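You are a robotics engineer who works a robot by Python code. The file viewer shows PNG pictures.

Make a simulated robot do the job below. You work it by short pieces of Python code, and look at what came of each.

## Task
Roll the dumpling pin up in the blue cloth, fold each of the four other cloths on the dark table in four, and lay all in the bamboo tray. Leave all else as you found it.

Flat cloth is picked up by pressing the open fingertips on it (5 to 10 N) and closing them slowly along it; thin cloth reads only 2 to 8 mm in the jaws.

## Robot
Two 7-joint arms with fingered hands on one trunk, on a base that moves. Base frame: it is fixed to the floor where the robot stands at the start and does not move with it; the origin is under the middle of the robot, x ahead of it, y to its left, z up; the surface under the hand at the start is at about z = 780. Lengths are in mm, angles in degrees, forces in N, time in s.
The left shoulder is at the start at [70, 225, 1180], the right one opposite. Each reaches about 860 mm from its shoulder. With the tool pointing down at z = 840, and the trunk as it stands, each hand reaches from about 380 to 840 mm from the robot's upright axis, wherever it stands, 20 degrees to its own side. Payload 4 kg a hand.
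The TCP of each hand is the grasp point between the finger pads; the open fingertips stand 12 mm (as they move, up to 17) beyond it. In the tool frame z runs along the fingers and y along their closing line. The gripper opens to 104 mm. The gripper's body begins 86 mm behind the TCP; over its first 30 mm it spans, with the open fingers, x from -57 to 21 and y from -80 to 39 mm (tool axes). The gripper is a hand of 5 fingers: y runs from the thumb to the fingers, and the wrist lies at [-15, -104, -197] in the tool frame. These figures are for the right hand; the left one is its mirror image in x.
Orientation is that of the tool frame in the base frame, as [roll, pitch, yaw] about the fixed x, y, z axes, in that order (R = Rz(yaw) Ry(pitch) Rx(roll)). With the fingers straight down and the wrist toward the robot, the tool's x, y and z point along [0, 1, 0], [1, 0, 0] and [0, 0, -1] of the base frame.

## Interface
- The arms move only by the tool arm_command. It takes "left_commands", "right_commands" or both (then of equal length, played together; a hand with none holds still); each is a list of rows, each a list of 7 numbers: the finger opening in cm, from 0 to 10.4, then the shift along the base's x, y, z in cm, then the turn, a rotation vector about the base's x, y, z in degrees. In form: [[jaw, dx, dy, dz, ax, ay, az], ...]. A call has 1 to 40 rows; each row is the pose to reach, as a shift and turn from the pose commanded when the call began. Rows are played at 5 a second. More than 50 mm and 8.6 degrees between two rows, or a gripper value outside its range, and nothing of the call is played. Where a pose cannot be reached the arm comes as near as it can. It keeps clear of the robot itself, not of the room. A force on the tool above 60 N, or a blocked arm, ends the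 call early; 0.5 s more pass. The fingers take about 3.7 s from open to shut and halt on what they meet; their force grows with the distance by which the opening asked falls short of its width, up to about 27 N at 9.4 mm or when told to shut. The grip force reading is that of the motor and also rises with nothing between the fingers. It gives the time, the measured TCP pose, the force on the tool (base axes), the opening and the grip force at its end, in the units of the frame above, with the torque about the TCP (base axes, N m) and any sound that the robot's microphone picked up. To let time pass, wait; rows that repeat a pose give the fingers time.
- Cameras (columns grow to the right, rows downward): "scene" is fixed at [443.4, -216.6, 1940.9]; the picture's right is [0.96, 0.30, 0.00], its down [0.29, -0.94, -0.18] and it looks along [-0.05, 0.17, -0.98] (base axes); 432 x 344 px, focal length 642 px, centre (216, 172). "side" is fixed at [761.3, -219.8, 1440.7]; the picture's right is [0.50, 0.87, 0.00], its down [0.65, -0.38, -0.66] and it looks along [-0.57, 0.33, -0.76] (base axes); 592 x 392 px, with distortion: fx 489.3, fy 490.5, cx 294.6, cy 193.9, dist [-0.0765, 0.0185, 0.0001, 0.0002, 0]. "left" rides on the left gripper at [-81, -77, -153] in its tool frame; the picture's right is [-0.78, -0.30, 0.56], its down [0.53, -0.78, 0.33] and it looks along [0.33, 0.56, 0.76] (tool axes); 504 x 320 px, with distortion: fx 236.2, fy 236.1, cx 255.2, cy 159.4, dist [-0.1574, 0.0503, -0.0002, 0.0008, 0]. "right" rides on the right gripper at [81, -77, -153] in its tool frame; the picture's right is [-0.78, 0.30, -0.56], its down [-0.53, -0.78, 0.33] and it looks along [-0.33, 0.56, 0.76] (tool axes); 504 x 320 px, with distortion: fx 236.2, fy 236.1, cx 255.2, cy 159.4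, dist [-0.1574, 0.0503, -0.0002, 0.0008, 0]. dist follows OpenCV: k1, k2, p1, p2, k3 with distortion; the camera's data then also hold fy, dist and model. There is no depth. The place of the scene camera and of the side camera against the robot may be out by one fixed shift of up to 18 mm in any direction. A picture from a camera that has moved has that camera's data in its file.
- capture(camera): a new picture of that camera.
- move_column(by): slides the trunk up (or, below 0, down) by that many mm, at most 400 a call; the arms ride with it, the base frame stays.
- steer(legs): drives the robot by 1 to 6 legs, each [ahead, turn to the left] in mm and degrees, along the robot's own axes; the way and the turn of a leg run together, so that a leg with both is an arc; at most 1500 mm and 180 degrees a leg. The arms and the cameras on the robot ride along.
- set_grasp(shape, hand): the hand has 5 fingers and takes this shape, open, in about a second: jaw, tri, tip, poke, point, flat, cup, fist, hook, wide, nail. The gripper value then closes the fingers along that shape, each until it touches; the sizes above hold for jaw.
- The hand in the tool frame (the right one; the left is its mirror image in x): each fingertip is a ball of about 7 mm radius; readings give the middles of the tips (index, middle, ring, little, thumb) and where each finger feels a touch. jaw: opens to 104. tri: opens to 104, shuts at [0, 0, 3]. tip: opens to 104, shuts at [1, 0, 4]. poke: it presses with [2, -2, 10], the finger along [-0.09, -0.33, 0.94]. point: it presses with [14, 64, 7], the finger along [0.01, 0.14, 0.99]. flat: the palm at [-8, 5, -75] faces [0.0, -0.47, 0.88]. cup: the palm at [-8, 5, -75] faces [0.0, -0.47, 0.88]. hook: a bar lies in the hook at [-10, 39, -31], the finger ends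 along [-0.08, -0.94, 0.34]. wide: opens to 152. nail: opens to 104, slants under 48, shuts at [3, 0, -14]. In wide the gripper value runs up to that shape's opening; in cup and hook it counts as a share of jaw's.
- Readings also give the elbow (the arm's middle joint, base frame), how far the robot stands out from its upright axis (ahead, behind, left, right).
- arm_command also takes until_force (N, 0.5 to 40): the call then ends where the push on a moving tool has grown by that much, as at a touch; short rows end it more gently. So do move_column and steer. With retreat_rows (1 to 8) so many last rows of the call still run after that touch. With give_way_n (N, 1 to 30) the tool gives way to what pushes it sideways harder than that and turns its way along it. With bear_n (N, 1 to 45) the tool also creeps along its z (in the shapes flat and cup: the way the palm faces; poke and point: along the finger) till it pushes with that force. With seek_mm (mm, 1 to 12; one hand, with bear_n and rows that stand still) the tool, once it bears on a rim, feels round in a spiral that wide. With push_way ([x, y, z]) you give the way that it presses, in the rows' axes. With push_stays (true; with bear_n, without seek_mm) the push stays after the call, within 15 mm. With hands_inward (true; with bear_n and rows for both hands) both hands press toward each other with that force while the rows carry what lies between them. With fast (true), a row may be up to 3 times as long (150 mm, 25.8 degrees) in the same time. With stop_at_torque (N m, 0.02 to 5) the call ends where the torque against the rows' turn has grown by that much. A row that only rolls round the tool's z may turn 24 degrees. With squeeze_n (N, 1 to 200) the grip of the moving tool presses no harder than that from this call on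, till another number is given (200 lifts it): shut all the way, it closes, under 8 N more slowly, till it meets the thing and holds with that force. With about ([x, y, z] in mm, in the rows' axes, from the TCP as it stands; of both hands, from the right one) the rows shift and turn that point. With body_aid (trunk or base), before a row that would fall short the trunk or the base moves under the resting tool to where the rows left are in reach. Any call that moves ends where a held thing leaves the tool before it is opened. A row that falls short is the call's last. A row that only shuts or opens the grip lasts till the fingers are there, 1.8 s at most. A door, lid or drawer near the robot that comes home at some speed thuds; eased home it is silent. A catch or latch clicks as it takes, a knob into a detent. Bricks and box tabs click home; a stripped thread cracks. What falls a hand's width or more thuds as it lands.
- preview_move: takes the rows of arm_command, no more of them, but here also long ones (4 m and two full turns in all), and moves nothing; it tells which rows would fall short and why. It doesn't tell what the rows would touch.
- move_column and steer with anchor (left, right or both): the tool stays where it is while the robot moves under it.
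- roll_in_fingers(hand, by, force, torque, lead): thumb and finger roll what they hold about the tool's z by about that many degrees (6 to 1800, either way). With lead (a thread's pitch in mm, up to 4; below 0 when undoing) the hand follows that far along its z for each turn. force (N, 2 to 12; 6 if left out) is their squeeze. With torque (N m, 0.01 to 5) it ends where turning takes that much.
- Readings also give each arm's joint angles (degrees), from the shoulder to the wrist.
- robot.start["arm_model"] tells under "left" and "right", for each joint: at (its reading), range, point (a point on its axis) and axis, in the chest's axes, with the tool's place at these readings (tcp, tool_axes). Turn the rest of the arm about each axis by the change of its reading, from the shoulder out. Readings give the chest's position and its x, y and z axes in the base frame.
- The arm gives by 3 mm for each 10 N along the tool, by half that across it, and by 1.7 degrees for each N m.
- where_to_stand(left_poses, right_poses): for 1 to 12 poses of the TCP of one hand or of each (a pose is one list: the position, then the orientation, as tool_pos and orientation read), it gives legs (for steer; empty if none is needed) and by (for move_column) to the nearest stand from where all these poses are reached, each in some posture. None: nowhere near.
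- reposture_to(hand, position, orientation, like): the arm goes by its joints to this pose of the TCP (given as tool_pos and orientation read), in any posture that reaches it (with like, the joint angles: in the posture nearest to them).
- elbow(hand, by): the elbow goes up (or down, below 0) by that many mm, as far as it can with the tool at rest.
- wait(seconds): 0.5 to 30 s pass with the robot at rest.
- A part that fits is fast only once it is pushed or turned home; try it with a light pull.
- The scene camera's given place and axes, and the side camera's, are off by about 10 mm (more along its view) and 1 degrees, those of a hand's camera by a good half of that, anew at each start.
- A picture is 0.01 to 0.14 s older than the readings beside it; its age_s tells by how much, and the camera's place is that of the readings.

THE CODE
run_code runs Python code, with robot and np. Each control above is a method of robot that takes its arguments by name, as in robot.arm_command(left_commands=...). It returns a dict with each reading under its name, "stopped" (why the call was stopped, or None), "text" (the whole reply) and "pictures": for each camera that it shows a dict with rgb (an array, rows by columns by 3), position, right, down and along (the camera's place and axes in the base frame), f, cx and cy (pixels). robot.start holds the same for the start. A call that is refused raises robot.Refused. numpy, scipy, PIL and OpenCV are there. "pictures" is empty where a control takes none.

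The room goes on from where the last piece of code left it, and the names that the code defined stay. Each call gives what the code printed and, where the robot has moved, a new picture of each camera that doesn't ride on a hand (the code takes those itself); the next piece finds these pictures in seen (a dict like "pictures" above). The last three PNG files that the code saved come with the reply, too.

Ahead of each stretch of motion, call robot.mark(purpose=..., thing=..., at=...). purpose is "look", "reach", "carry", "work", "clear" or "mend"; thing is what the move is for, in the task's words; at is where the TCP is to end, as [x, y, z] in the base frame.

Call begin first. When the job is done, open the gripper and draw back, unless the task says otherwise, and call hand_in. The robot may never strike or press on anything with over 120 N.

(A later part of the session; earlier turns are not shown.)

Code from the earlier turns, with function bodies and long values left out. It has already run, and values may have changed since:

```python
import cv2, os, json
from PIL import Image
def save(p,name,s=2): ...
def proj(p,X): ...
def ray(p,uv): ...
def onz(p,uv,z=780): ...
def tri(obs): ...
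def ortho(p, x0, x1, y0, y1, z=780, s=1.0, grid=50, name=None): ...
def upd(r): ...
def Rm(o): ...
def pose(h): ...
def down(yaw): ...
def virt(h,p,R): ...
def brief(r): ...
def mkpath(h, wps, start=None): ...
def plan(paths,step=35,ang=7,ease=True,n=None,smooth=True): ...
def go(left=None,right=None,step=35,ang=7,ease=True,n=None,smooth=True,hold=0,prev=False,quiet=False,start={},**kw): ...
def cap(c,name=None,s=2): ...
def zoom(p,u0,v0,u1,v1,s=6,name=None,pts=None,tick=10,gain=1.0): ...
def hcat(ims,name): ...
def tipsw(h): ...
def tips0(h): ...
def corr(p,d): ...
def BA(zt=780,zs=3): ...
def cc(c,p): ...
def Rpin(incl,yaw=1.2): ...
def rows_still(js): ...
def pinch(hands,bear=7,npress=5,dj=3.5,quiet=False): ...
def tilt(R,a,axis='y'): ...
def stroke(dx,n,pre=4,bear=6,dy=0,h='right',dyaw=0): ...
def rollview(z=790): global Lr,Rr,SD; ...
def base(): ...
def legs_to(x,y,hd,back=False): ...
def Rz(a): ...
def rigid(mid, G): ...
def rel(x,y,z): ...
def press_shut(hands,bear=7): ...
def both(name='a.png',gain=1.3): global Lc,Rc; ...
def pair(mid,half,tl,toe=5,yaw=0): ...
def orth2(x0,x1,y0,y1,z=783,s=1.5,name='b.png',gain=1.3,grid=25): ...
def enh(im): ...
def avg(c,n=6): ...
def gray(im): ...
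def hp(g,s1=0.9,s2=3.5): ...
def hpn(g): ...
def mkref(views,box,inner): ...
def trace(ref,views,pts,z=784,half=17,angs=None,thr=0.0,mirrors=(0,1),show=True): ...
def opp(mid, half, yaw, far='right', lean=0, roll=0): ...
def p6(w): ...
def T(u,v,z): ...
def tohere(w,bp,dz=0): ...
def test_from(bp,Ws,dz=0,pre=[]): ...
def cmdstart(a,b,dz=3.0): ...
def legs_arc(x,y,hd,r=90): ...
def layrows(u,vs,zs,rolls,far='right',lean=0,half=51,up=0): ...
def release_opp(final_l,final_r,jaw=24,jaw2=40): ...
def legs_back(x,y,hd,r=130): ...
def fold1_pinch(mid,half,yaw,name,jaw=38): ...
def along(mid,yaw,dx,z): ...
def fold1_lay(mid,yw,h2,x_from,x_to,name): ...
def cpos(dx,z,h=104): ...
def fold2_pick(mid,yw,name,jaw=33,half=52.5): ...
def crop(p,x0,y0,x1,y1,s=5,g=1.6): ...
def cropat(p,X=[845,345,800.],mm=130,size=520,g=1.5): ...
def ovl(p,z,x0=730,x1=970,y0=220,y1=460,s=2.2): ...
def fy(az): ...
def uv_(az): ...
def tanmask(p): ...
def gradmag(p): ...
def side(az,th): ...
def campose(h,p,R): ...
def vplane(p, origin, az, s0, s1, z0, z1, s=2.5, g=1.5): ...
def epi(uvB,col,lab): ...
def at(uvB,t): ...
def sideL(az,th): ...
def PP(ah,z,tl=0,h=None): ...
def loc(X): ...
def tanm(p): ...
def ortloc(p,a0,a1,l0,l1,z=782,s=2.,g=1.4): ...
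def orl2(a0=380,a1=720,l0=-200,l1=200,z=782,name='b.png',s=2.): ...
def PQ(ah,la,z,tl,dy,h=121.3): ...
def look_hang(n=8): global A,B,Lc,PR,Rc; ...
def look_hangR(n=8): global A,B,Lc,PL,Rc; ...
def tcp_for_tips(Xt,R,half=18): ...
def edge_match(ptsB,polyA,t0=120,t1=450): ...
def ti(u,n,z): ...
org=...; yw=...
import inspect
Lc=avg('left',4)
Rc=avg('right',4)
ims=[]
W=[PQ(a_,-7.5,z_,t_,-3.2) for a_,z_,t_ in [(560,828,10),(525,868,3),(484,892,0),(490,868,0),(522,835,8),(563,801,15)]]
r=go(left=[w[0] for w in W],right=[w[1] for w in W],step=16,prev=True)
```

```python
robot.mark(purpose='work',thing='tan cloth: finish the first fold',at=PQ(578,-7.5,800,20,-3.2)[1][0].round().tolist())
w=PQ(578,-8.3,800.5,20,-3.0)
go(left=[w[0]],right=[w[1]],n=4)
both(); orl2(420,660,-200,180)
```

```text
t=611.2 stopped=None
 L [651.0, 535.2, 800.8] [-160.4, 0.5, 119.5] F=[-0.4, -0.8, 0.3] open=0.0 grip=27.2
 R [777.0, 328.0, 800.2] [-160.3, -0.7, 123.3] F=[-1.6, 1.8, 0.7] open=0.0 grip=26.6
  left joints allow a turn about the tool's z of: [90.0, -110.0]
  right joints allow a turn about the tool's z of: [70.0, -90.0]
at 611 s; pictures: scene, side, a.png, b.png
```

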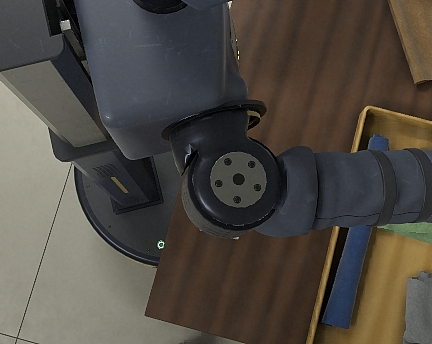

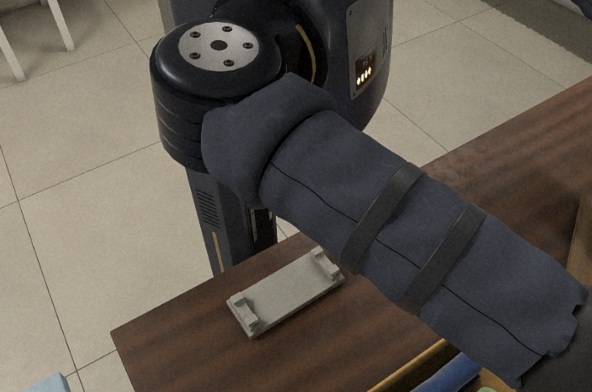

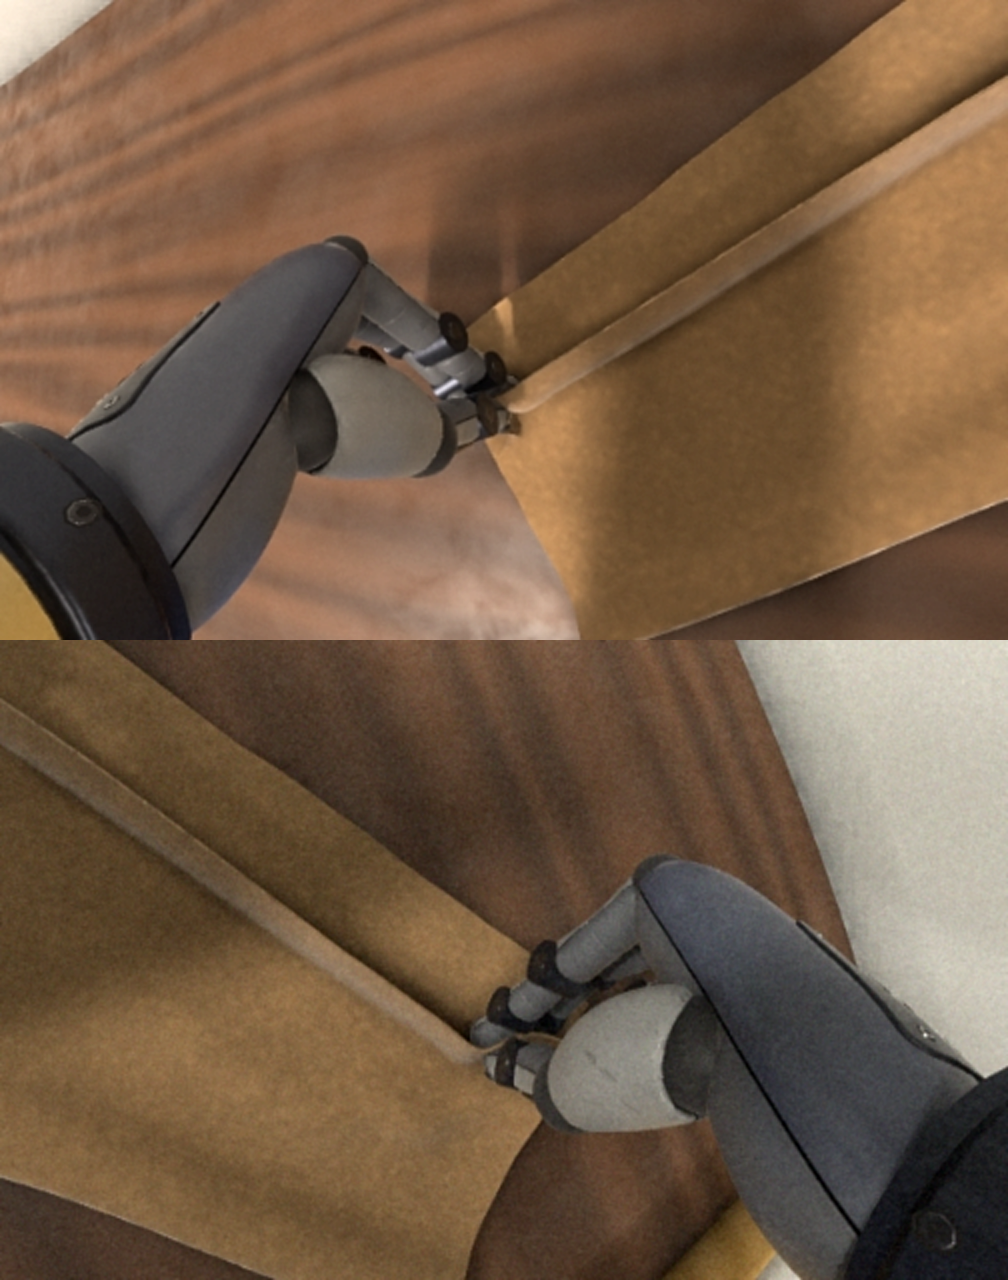

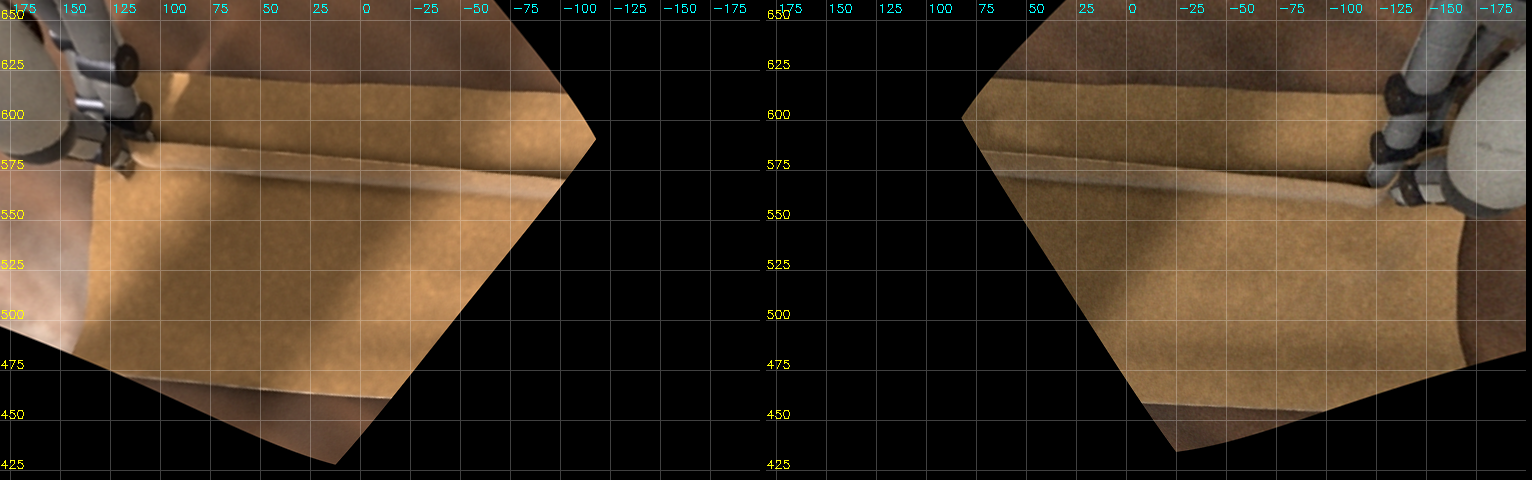

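```python
def VP(ah,la,z,h,yl=50,yr=130):
    c=np.r_[org+Rz(yw).apply([ah,la,0])[:2],z]; s=Rz(yw).apply([0,h,0])
    return (c+s,Rz(yw)*down(yl)),(c-s,Rz(yw)*down(yr))
robot.mark(purpose='clear',thing='tan cloth: let go of the first fold',at=VP(545,-15,930,125)[1][0].round().tolist())
w=PQ(581,-8.3,802.5,20,-3.0)
go(left=[(*w[0],22)],right=[(*w[1],22)],n=2,hold=2,ease=False,quiet=True)
w1=PQ(594,-8.3,818,20,-3.0); w2=PQ(596,-8.3,852,14,-3.0); v=VP(545,-15,930,125)
wl=[(*w1[0],24),(*w2[0],26),(*v[0],28)]; wr=[(*w1[1],24),(*w2[1],26),(*v[1],28)]
r=go(left=wl,right=wr,step=18,prev=True)
if 'every row is in reach' in r['text']:
    go(left=wl,right=wr,step=18)
both(); orl2(420,660,-200,180)
```

```text
11 rows: every row is in reach
t=615.2 stopped=None
 L [619.6, 510.3, 930.1] [179.8, 0.0, 84.4] F=[-0.6, 0.4, 0.3] open=26.1 grip=0.0
 R [760.7, 304.9, 929.6] [-179.8, 0.1, 164.5] F=[0.8, 0.1, 0.5] open=27.6 grip=0.1
  left joints allow a turn about the tool's z of: [180.0, -150.0]
  right joints allow a turn about the tool's z of: [160.0, -170.0]
at 615 s; pictures: scene, side, a.png, b.png
```

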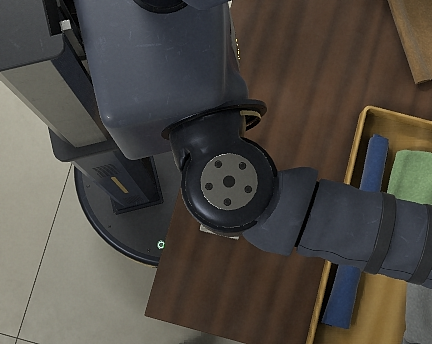

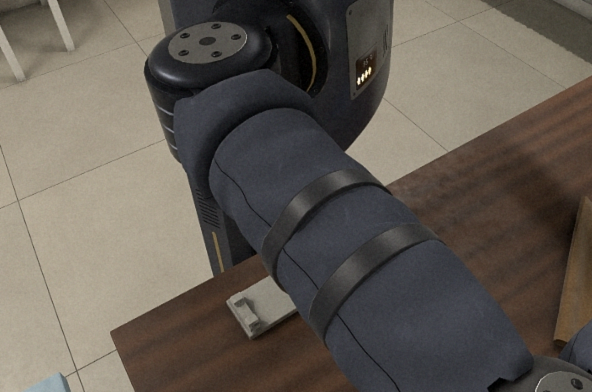

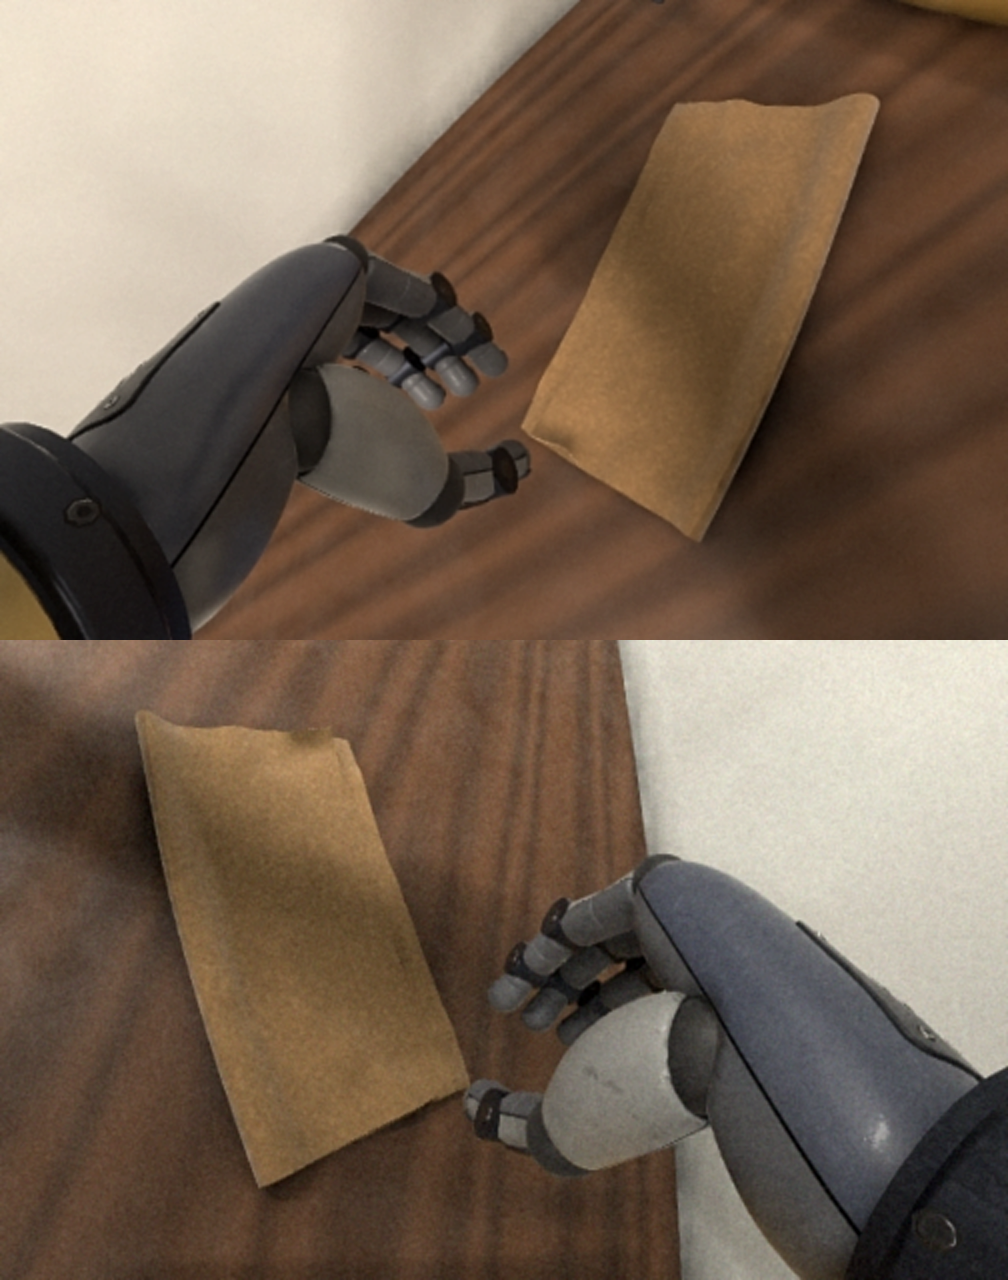

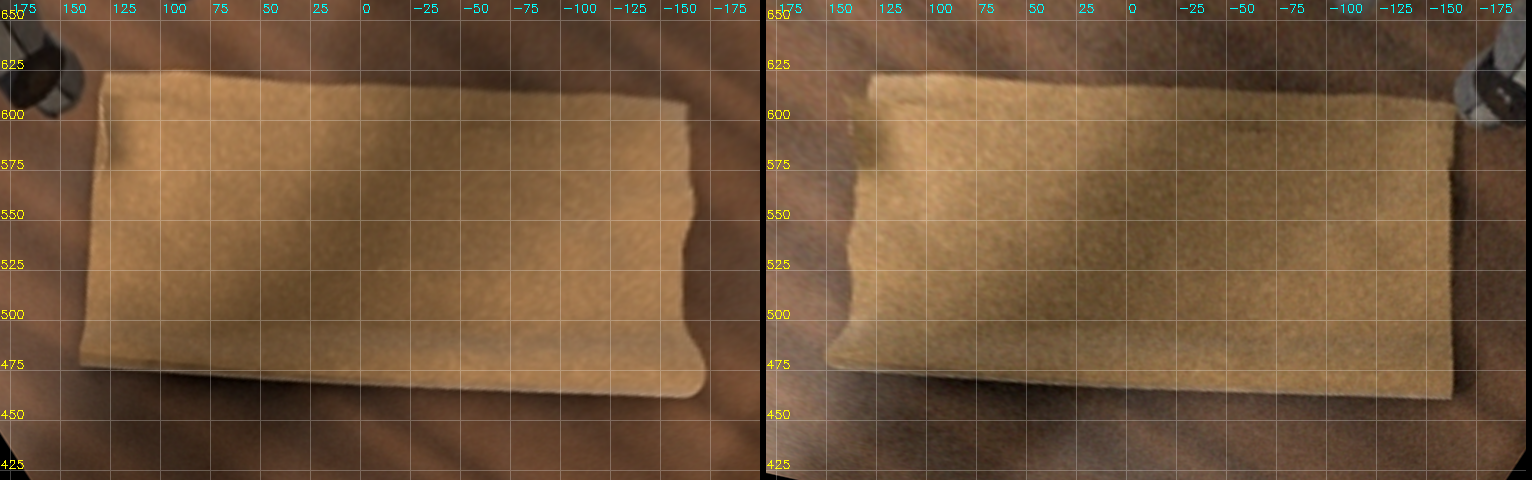

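```python
Lc=avg('left',8);Rc=avg('right',8)
def enh(p,a0,a1,l0,l1,z=784,s=4.,k=7):
    Aa=np.arange(a1,a0,-1/s);Ll=np.arange(l1,l0,-1/s); LL,AA=np.meshgrid(Ll,Aa); u,v=uv_(yw),uv_(yw+90)
    X=np.stack([org[0]+AA*u[0]+LL*v[0],org[1]+AA*u[1]+LL*v[1],np.full_like(AA,z)],-1); q=np.nan_to_num(proj(p,X),nan=-9).astype(np.float32)
    g=cv2.remap(np.asarray(p['rgb']).astype(np.float32).mean(2),q[...,0],q[...,1],cv2.INTER_CUBIC)
    g=cv2.GaussianBlur(g,(0,0),sigmaX=6,sigmaY=1.5)
    d=g-cv2.GaussianBlur(g,(0,0),sigmaX=6,sigmaY=14)
    a=np.clip(128+k*4*d,0,255).astype(np.uint8); a=np.dstack([a]*3).copy()
    for t in range(int(np.ceil(a0/10)*10),int(a1),10): y=int((a1-t)*s); cv2.line(a,(0,y),(25,y),(255,0,0),1); cv2.line(a,(a.shape[1]//2,y),(a.shape[1]//2+10,y),(255,0,0),1); cv2.putText(a,str(t),(0,y-2),0,.4,(255,255,0),1)
    for t in range(int(np.ceil(l0/25)*25),int(l1),25): x=int((l1-t)*s); cv2.putText(a,str(t),(x+2,12),0,.4,(0,255,255),1); cv2.line(a,(x,0),(x,20),(0,255,255),1)
    return a
Image.fromarray(np.vstack([enh(cc('left',Lc),570,635,-180,150),enh(cc('right',Rc),570,635,-180,150),enh(cc('left',Lc),455,520,-180,150,z=795),enh(cc('right',Rc),455,520,-180,150,z=795)])).save('b.png')
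for h,p in (('left',Lc),('right',Rc)): print(h, loc(np.array(cc(h,p)['position'])))
```

```text
left [ 426.4   93.6 1082.6]
right [ 439.6 -128.1 1078. ]
at 615 s; pictures: b.png
```

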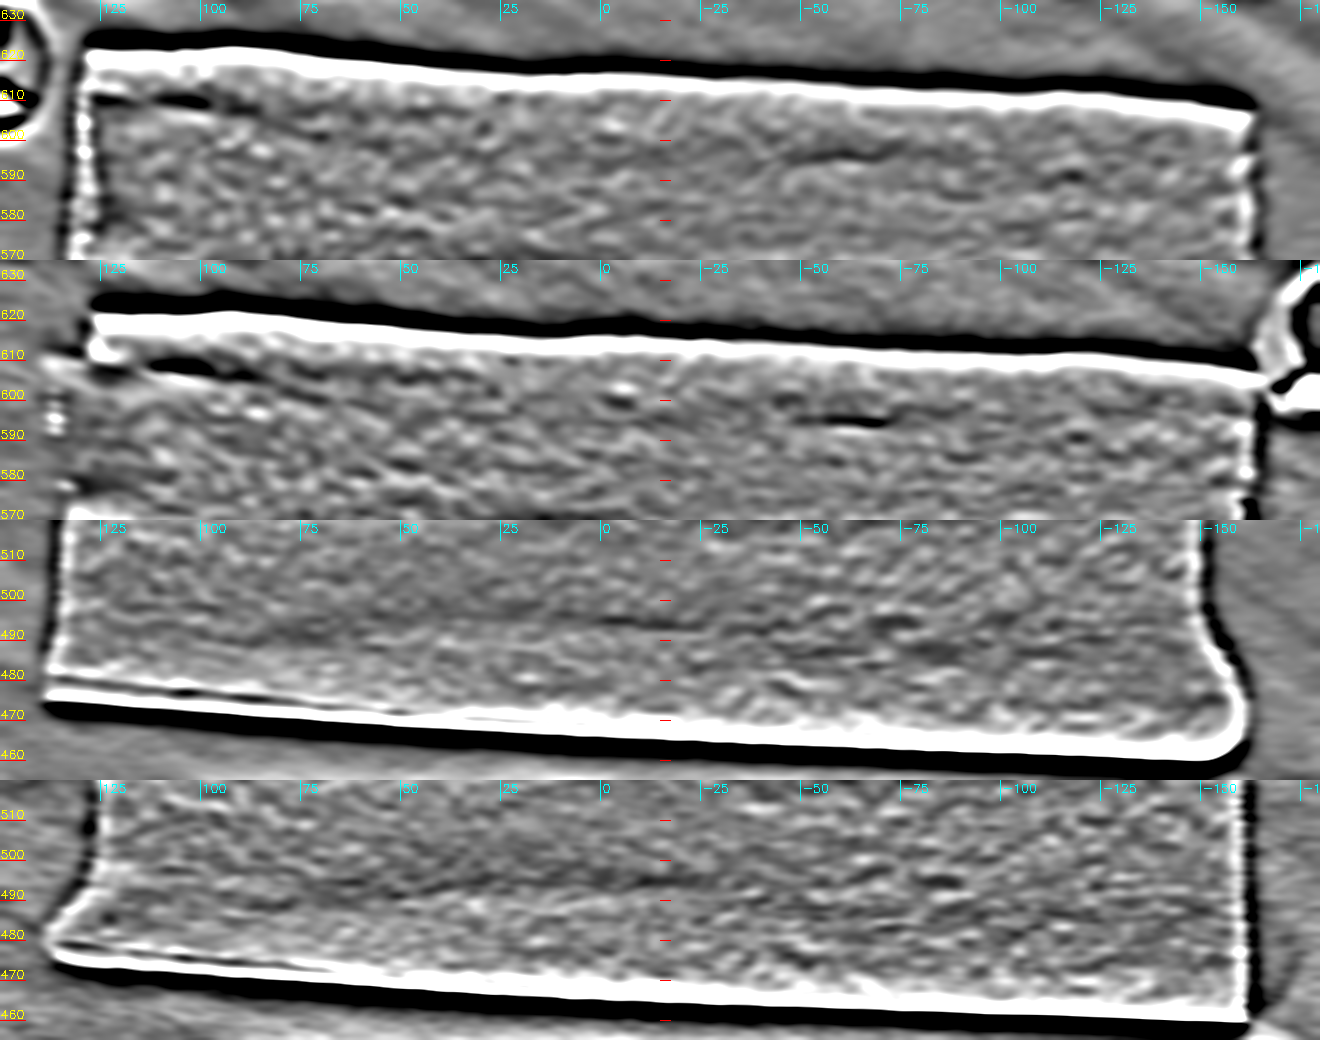

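```python
yw2=yw-2.6; half2=63.8
mid=(org+Rz(yw).apply([541.3,-14.3,0])[:2]); G=Rz(yw2); jaw=28
a,b=opp((*mid,799),half2,yw2); ha,hb=opp((*mid,835),half2,yw2)
print(loc(a[0]),loc(b[0]))
wl=[(np.r_[a[0][:2],885]+G.apply([10,52,0]),G*down(15),jaw),(*ha,jaw),(*a,jaw)]
wr=[(np.r_[b[0][:2],885]+G.apply([-10,-55,0]),G*down(168),jaw),(*hb,jaw),(*b,jaw)]
r=go(right=wr,left=wl,prev=True)
# later poses
for z in (850,930,1000):
    w=opp((*mid,z),half2-2.5,yw2); go(left=wl+[(*w[0],jaw)],right=wr+[(*w[1],jaw)],prev=True)
```

```text
[477.6 -11.4 799. ] [605.  -17.2 799. ]
10 rows: every row is in reach
11 rows: every row is in reach
17 rows: every row is in reach
24 rows: every row is in reach
at 615 s; pictures: scene, side
```

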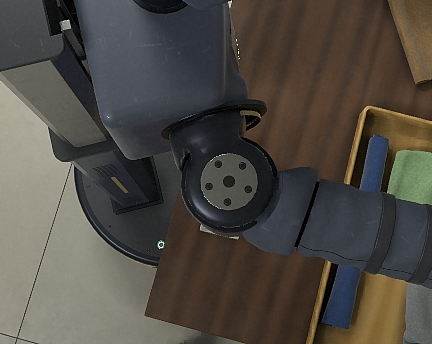

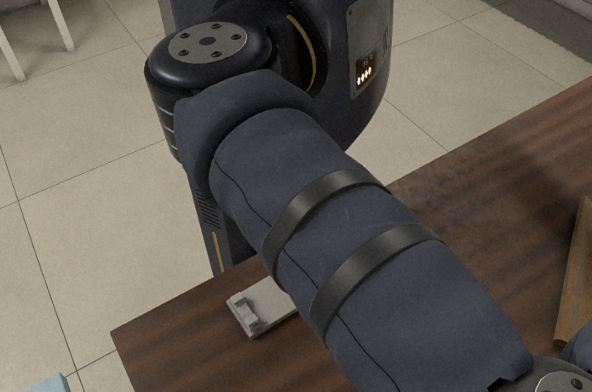

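```python
robot.mark(purpose='reach',thing='tan cloth: middle of the strip',at=b[0].round().tolist())
go(right=wr,left=wl,step=20,ang=6.5)
both()
Lc=avg('left',4);Rc=avg('right',4)
Image.fromarray(np.vstack([zoom(Rc,170,120,340,270,s=6,gain=1.6),zoom(Lc,170,130,340,270,s=6,gain=1.6)])).save('b.png')
print(loc(pose('left')[0]),loc(pose('right')[0]))
```

```text
t=618.2 stopped=None
 L [631.8, 372.2, 799.3] [-179.7, 0.0, 32.0] F=[-2.7, 0.2, 1.0] open=26.4 grip=0.0
 R [740.7, 439.5, 799.2] [-179.8, -0.1, -148.1] F=[-1.1, -0.1, 1.2] open=27.6 grip=0.0
  left joints allow a turn about the tool's z of: [90.0, -180.0]
  right joints allow a turn about the tool's z of: [30.0, -10.0]
[477.  -11.1 799.3] [604.8 -17.2 799.2]
at 618 s; pictures: scene, side, a.png, b.png
```

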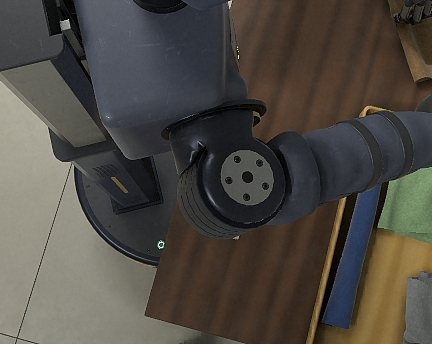

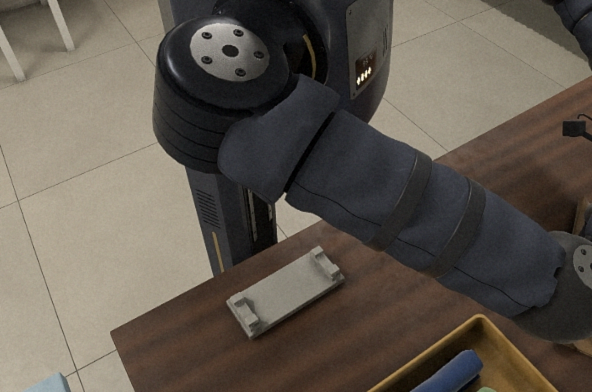

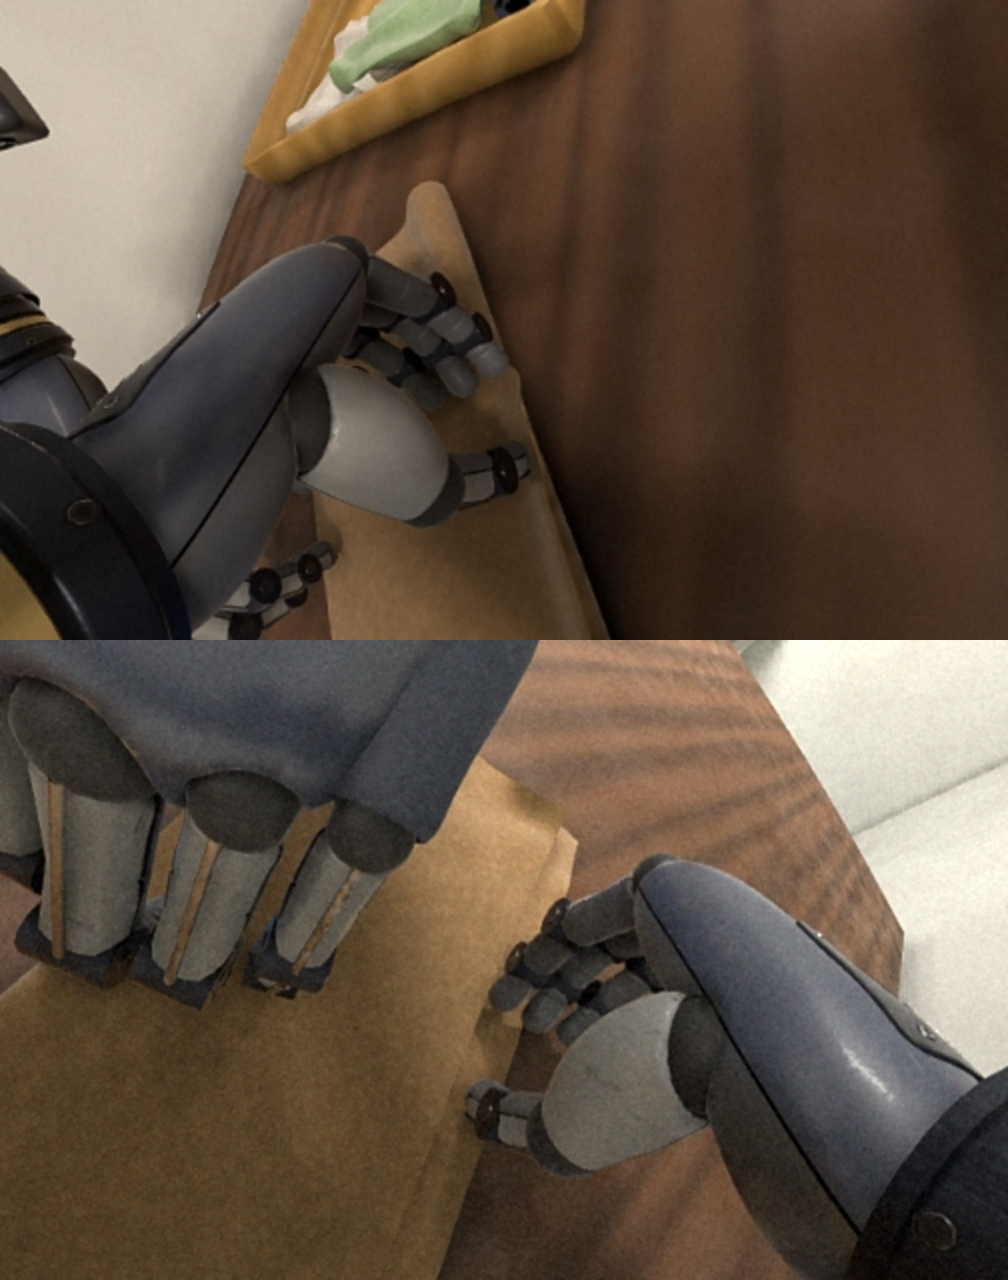

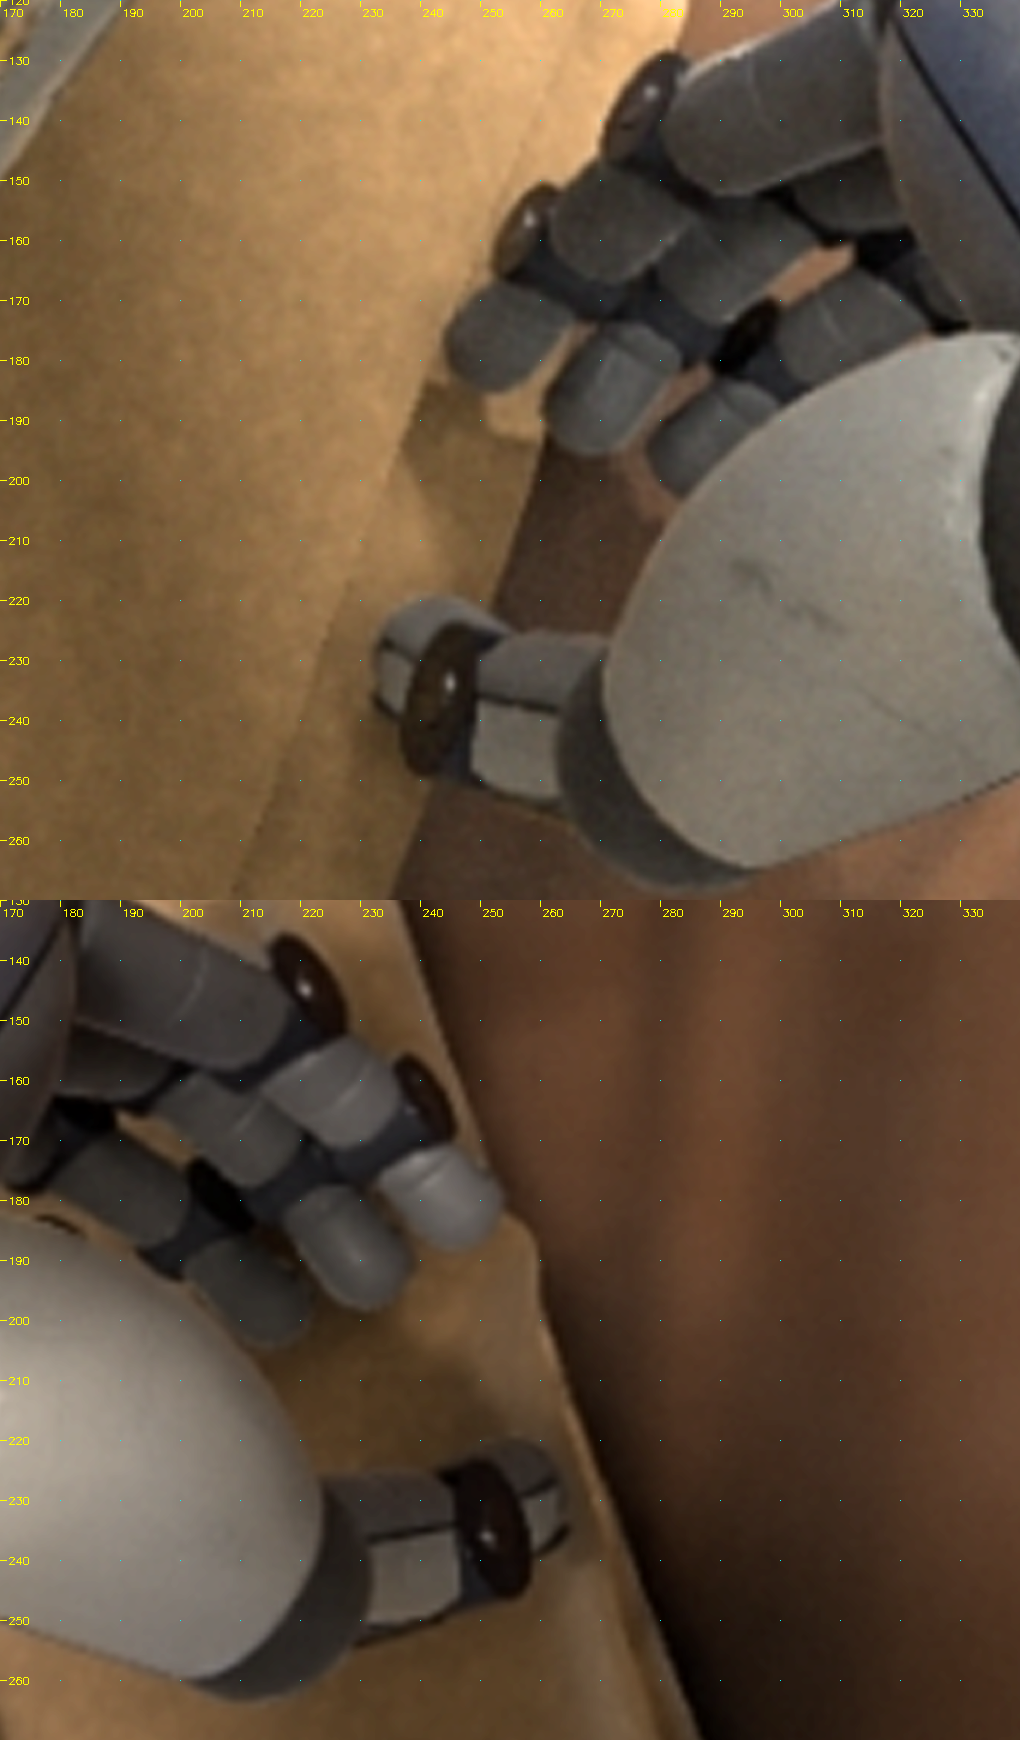

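```python
robot.mark(purpose='work',thing='tan cloth: second fold',at=[*b[0][:2].round(),1000])
press_shut(['left','right'],bear=8)
W=[opp((*mid,812),half2-1.5,yw2),opp((*mid,838),half2-1.5,yw2)]
go(left=[w[0] for w in W],right=[w[1] for w in W],step=10,start=cmdstart(a,b))
both()
Image.fromarray(np.vstack([zoom(Rc,170,120,340,270,s=6,gain=1.6),zoom(Lc,170,130,340,270,s=6,gain=1.6)])).save('b.png')
```

```text
t=621.5 stopped=None
 L [633.0, 370.4, 794.2] [-179.8, -0.2, 32.1] F=[-0.7, -0.2, 10.7] open=0.0 grip=26.9
 R [740.1, 438.5, 793.8] [-179.9, 0.1, -148.1] F=[0.4, -2.9, 7.5] open=0.0 grip=27.1
  left joints allow a turn about the tool's z of: [90.0, -190.0]
  right joints allow a turn about the tool's z of: [30.0, -10.0]
t=623.3 stopped=None
 L [633.2, 373.1, 835.7] [-179.6, 0.0, 32.1] F=[-2.3, 1.2, 0.7] open=0.0 grip=27.2
 R [739.8, 438.3, 837.5] [-179.9, 0.1, -148.1] F=[1.3, 0.1, -1.5] open=0.0 grip=27.0
  left joints allow a turn about the tool's z of: [90.0, -180.0]
  right joints allow a turn about the tool's z of: [30.0, -20.0]
at 623 s; pictures: scene, side, a.png, b.png
```

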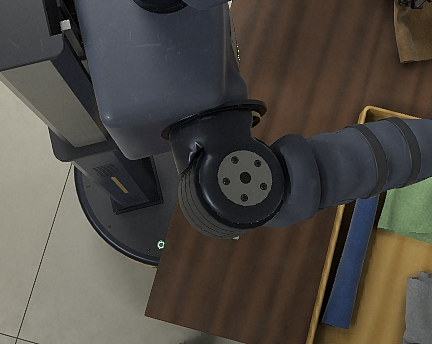

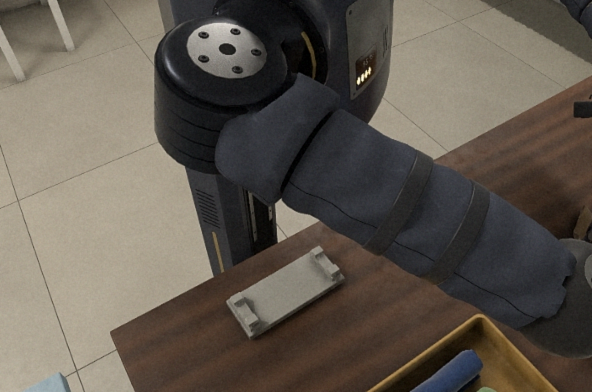

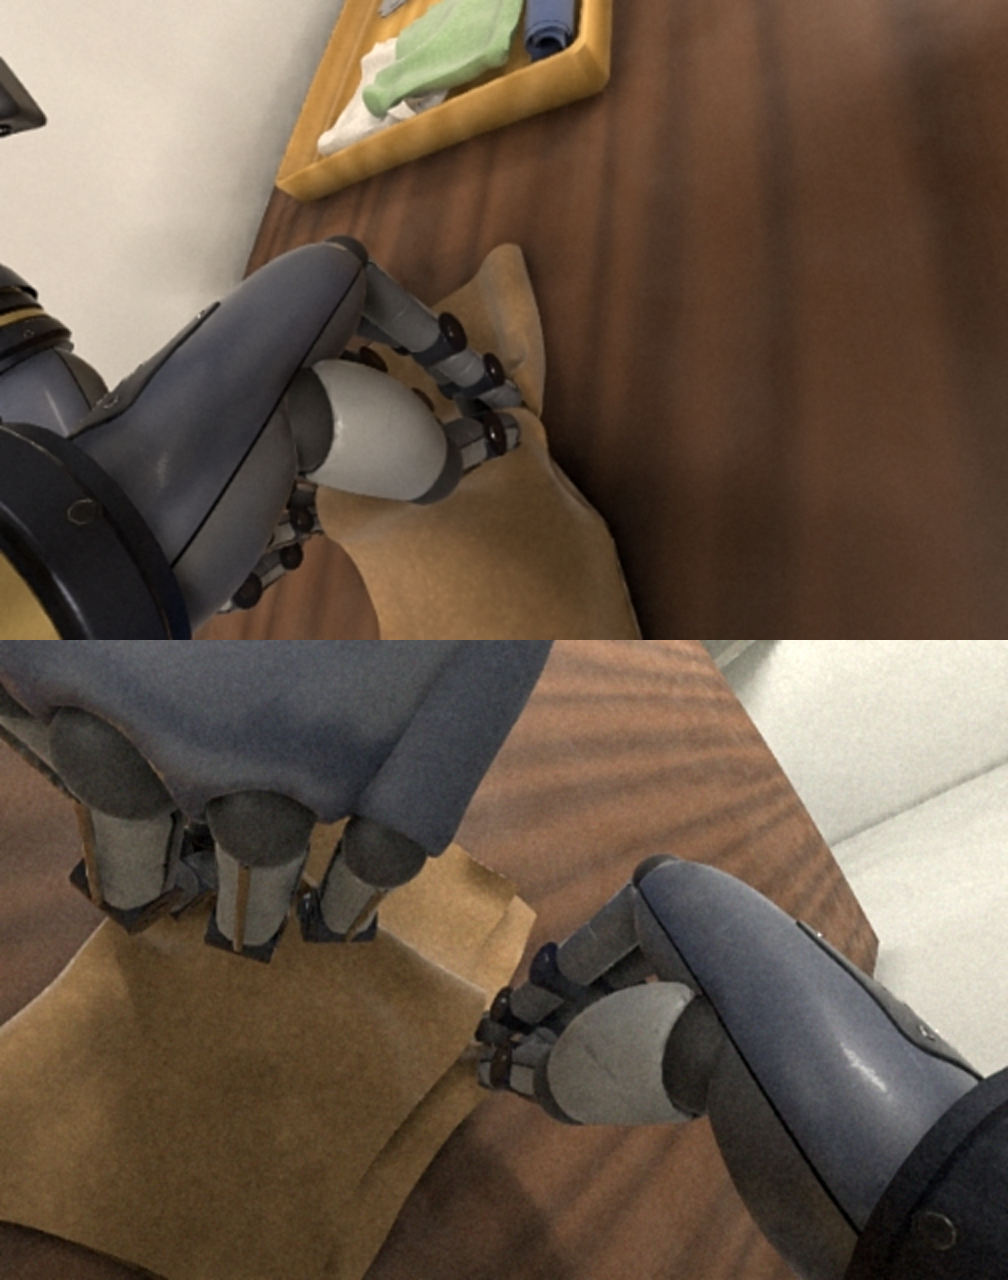

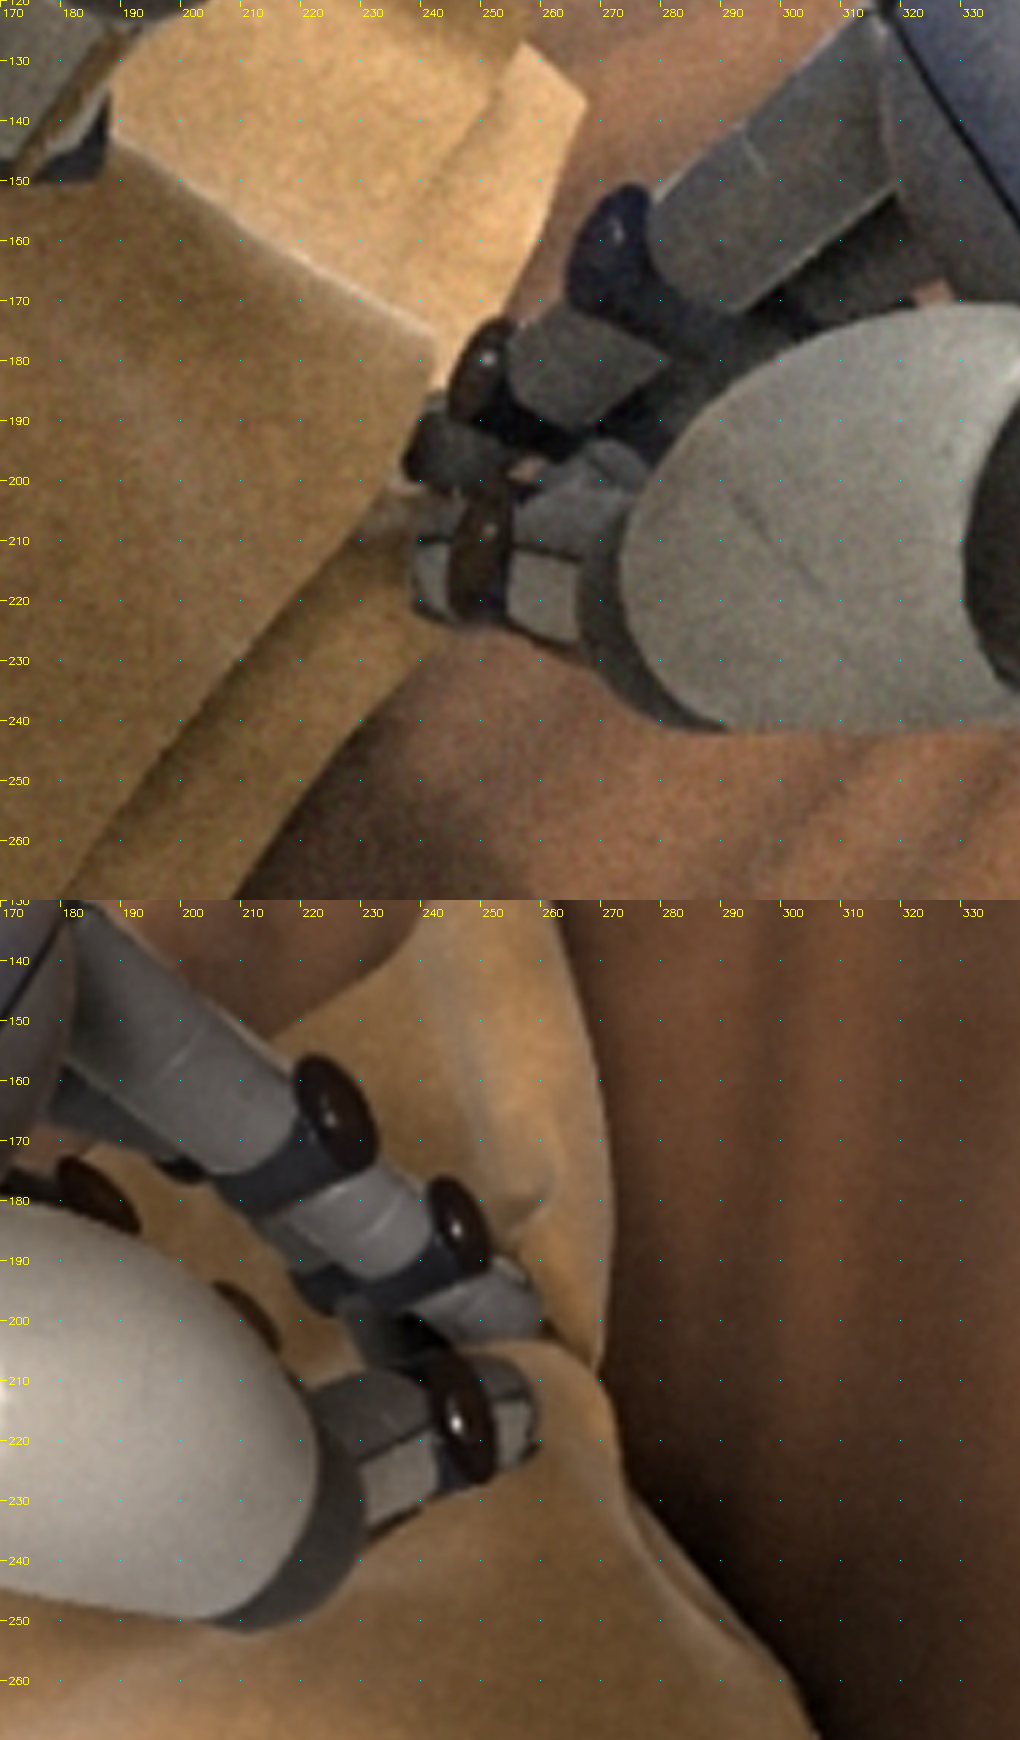

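```python
W=[opp((*mid,900),half2-2.5,yw2),opp((*mid,1000),half2-2.5,yw2)]
go(left=[w[0] for w in W],right=[w[1] for w in W],step=14)
both()
```

```text
t=626.3 stopped=None
 L [634.9, 373.8, 999.7] [179.9, 0.0, 31.6] F=[-0.2, 1.0, -0.7] open=0.0 grip=26.9
 R [738.2, 438.5, 1000.3] [-179.9, 0.0, -148.1] F=[-2.2, -0.2, -0.5] open=0.0 grip=27.4
  left joints allow a turn about the tool's z of: [90.0, -210.0]
  right joints allow a turn about the tool's z of: [100.0, -30.0]
at 627 s; pictures: scene, side, a.png
```

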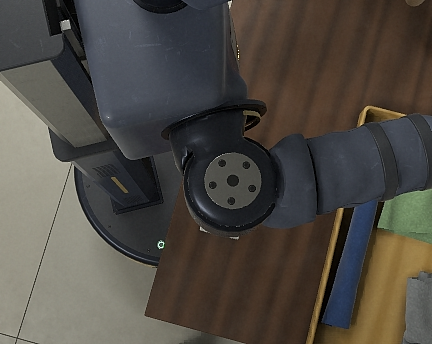

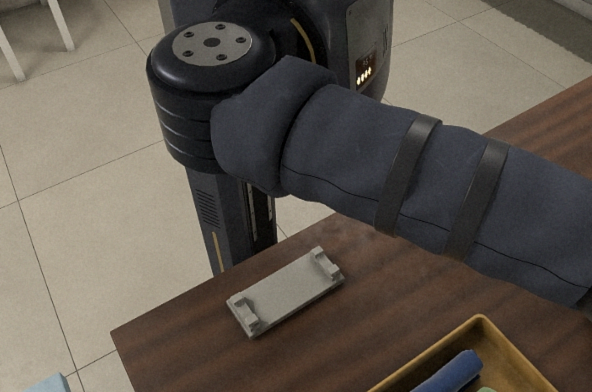

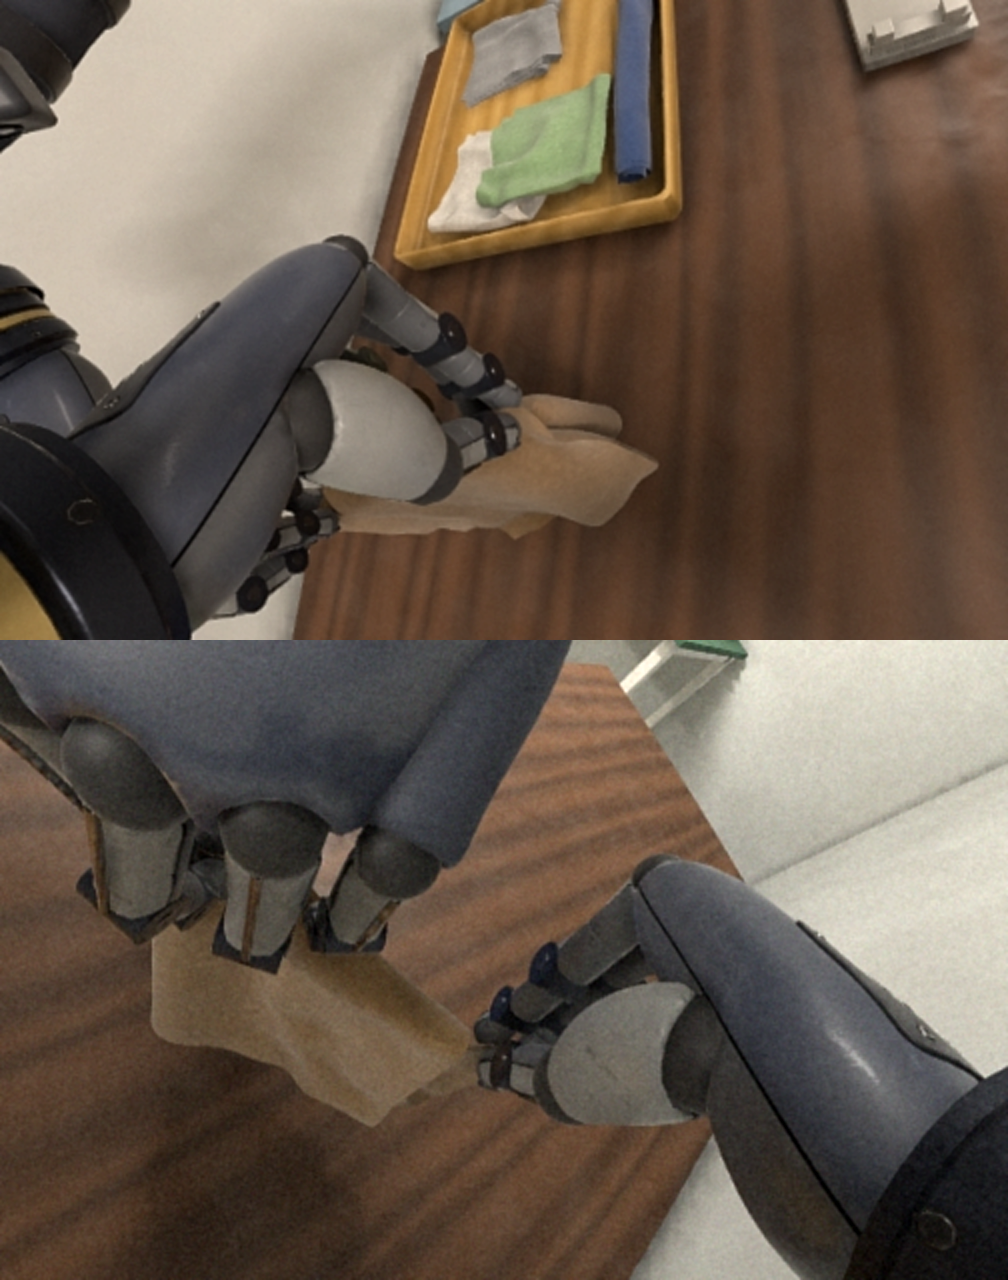

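```python
robot.mark(purpose='carry',thing='tan cloth to the tray',at=T(47,-157,810).round().tolist())
hd=base()[1]
r=upd(robot.steer(legs=[[0,-11-hd]])); brief(r); print(base())
both()
hf=half2-2.5
wl,wr=layrows(-14,[58,22,-42,-120,-157],[975,928,905,832,805],np.array([0,0,.25,.75,1])*8,lean=0,half=hf,up=0)
wr=[(p+[0,0,d],R) for (p,R),d in zip(wr,[0,2,3,5,5])]
r=go(left=wl,right=wr,step=14,prev=True)
print([w[0].round() for w in wl],[w[0].round() for w in wr])
orth2(620,980,-280,200,z=797,s=1.7)
```

```text
t=630.4 stopped=None
 L [757.7, 41.4, 999.4] [179.9, 0.0, -11.0] F=[1.3, -0.6, -1.2] open=0.0 grip=27.3
 R [877.5, 18.4, 999.8] [-180.0, 0.0, 169.4] F=[2.3, 2.5, -0.2] open=0.0 grip=27.6
(array([270. ,  49.7]), -11.151492725856926)
25 rows: every row is in reach
[array([720.,   9., 975.]), array([721., -27., 928.]), array([724., -91., 905.]), array([ 726., -169.,  832.]), array([ 728., -206.,  805.])] [array([843.,  14., 975.]), array([844., -22., 930.]), array([846., -86., 908.]), array([ 849., -164.,  837.]), array([ 850., -201.,  810.])]
at 632 s; pictures: scene, side, a.png, b.png
```

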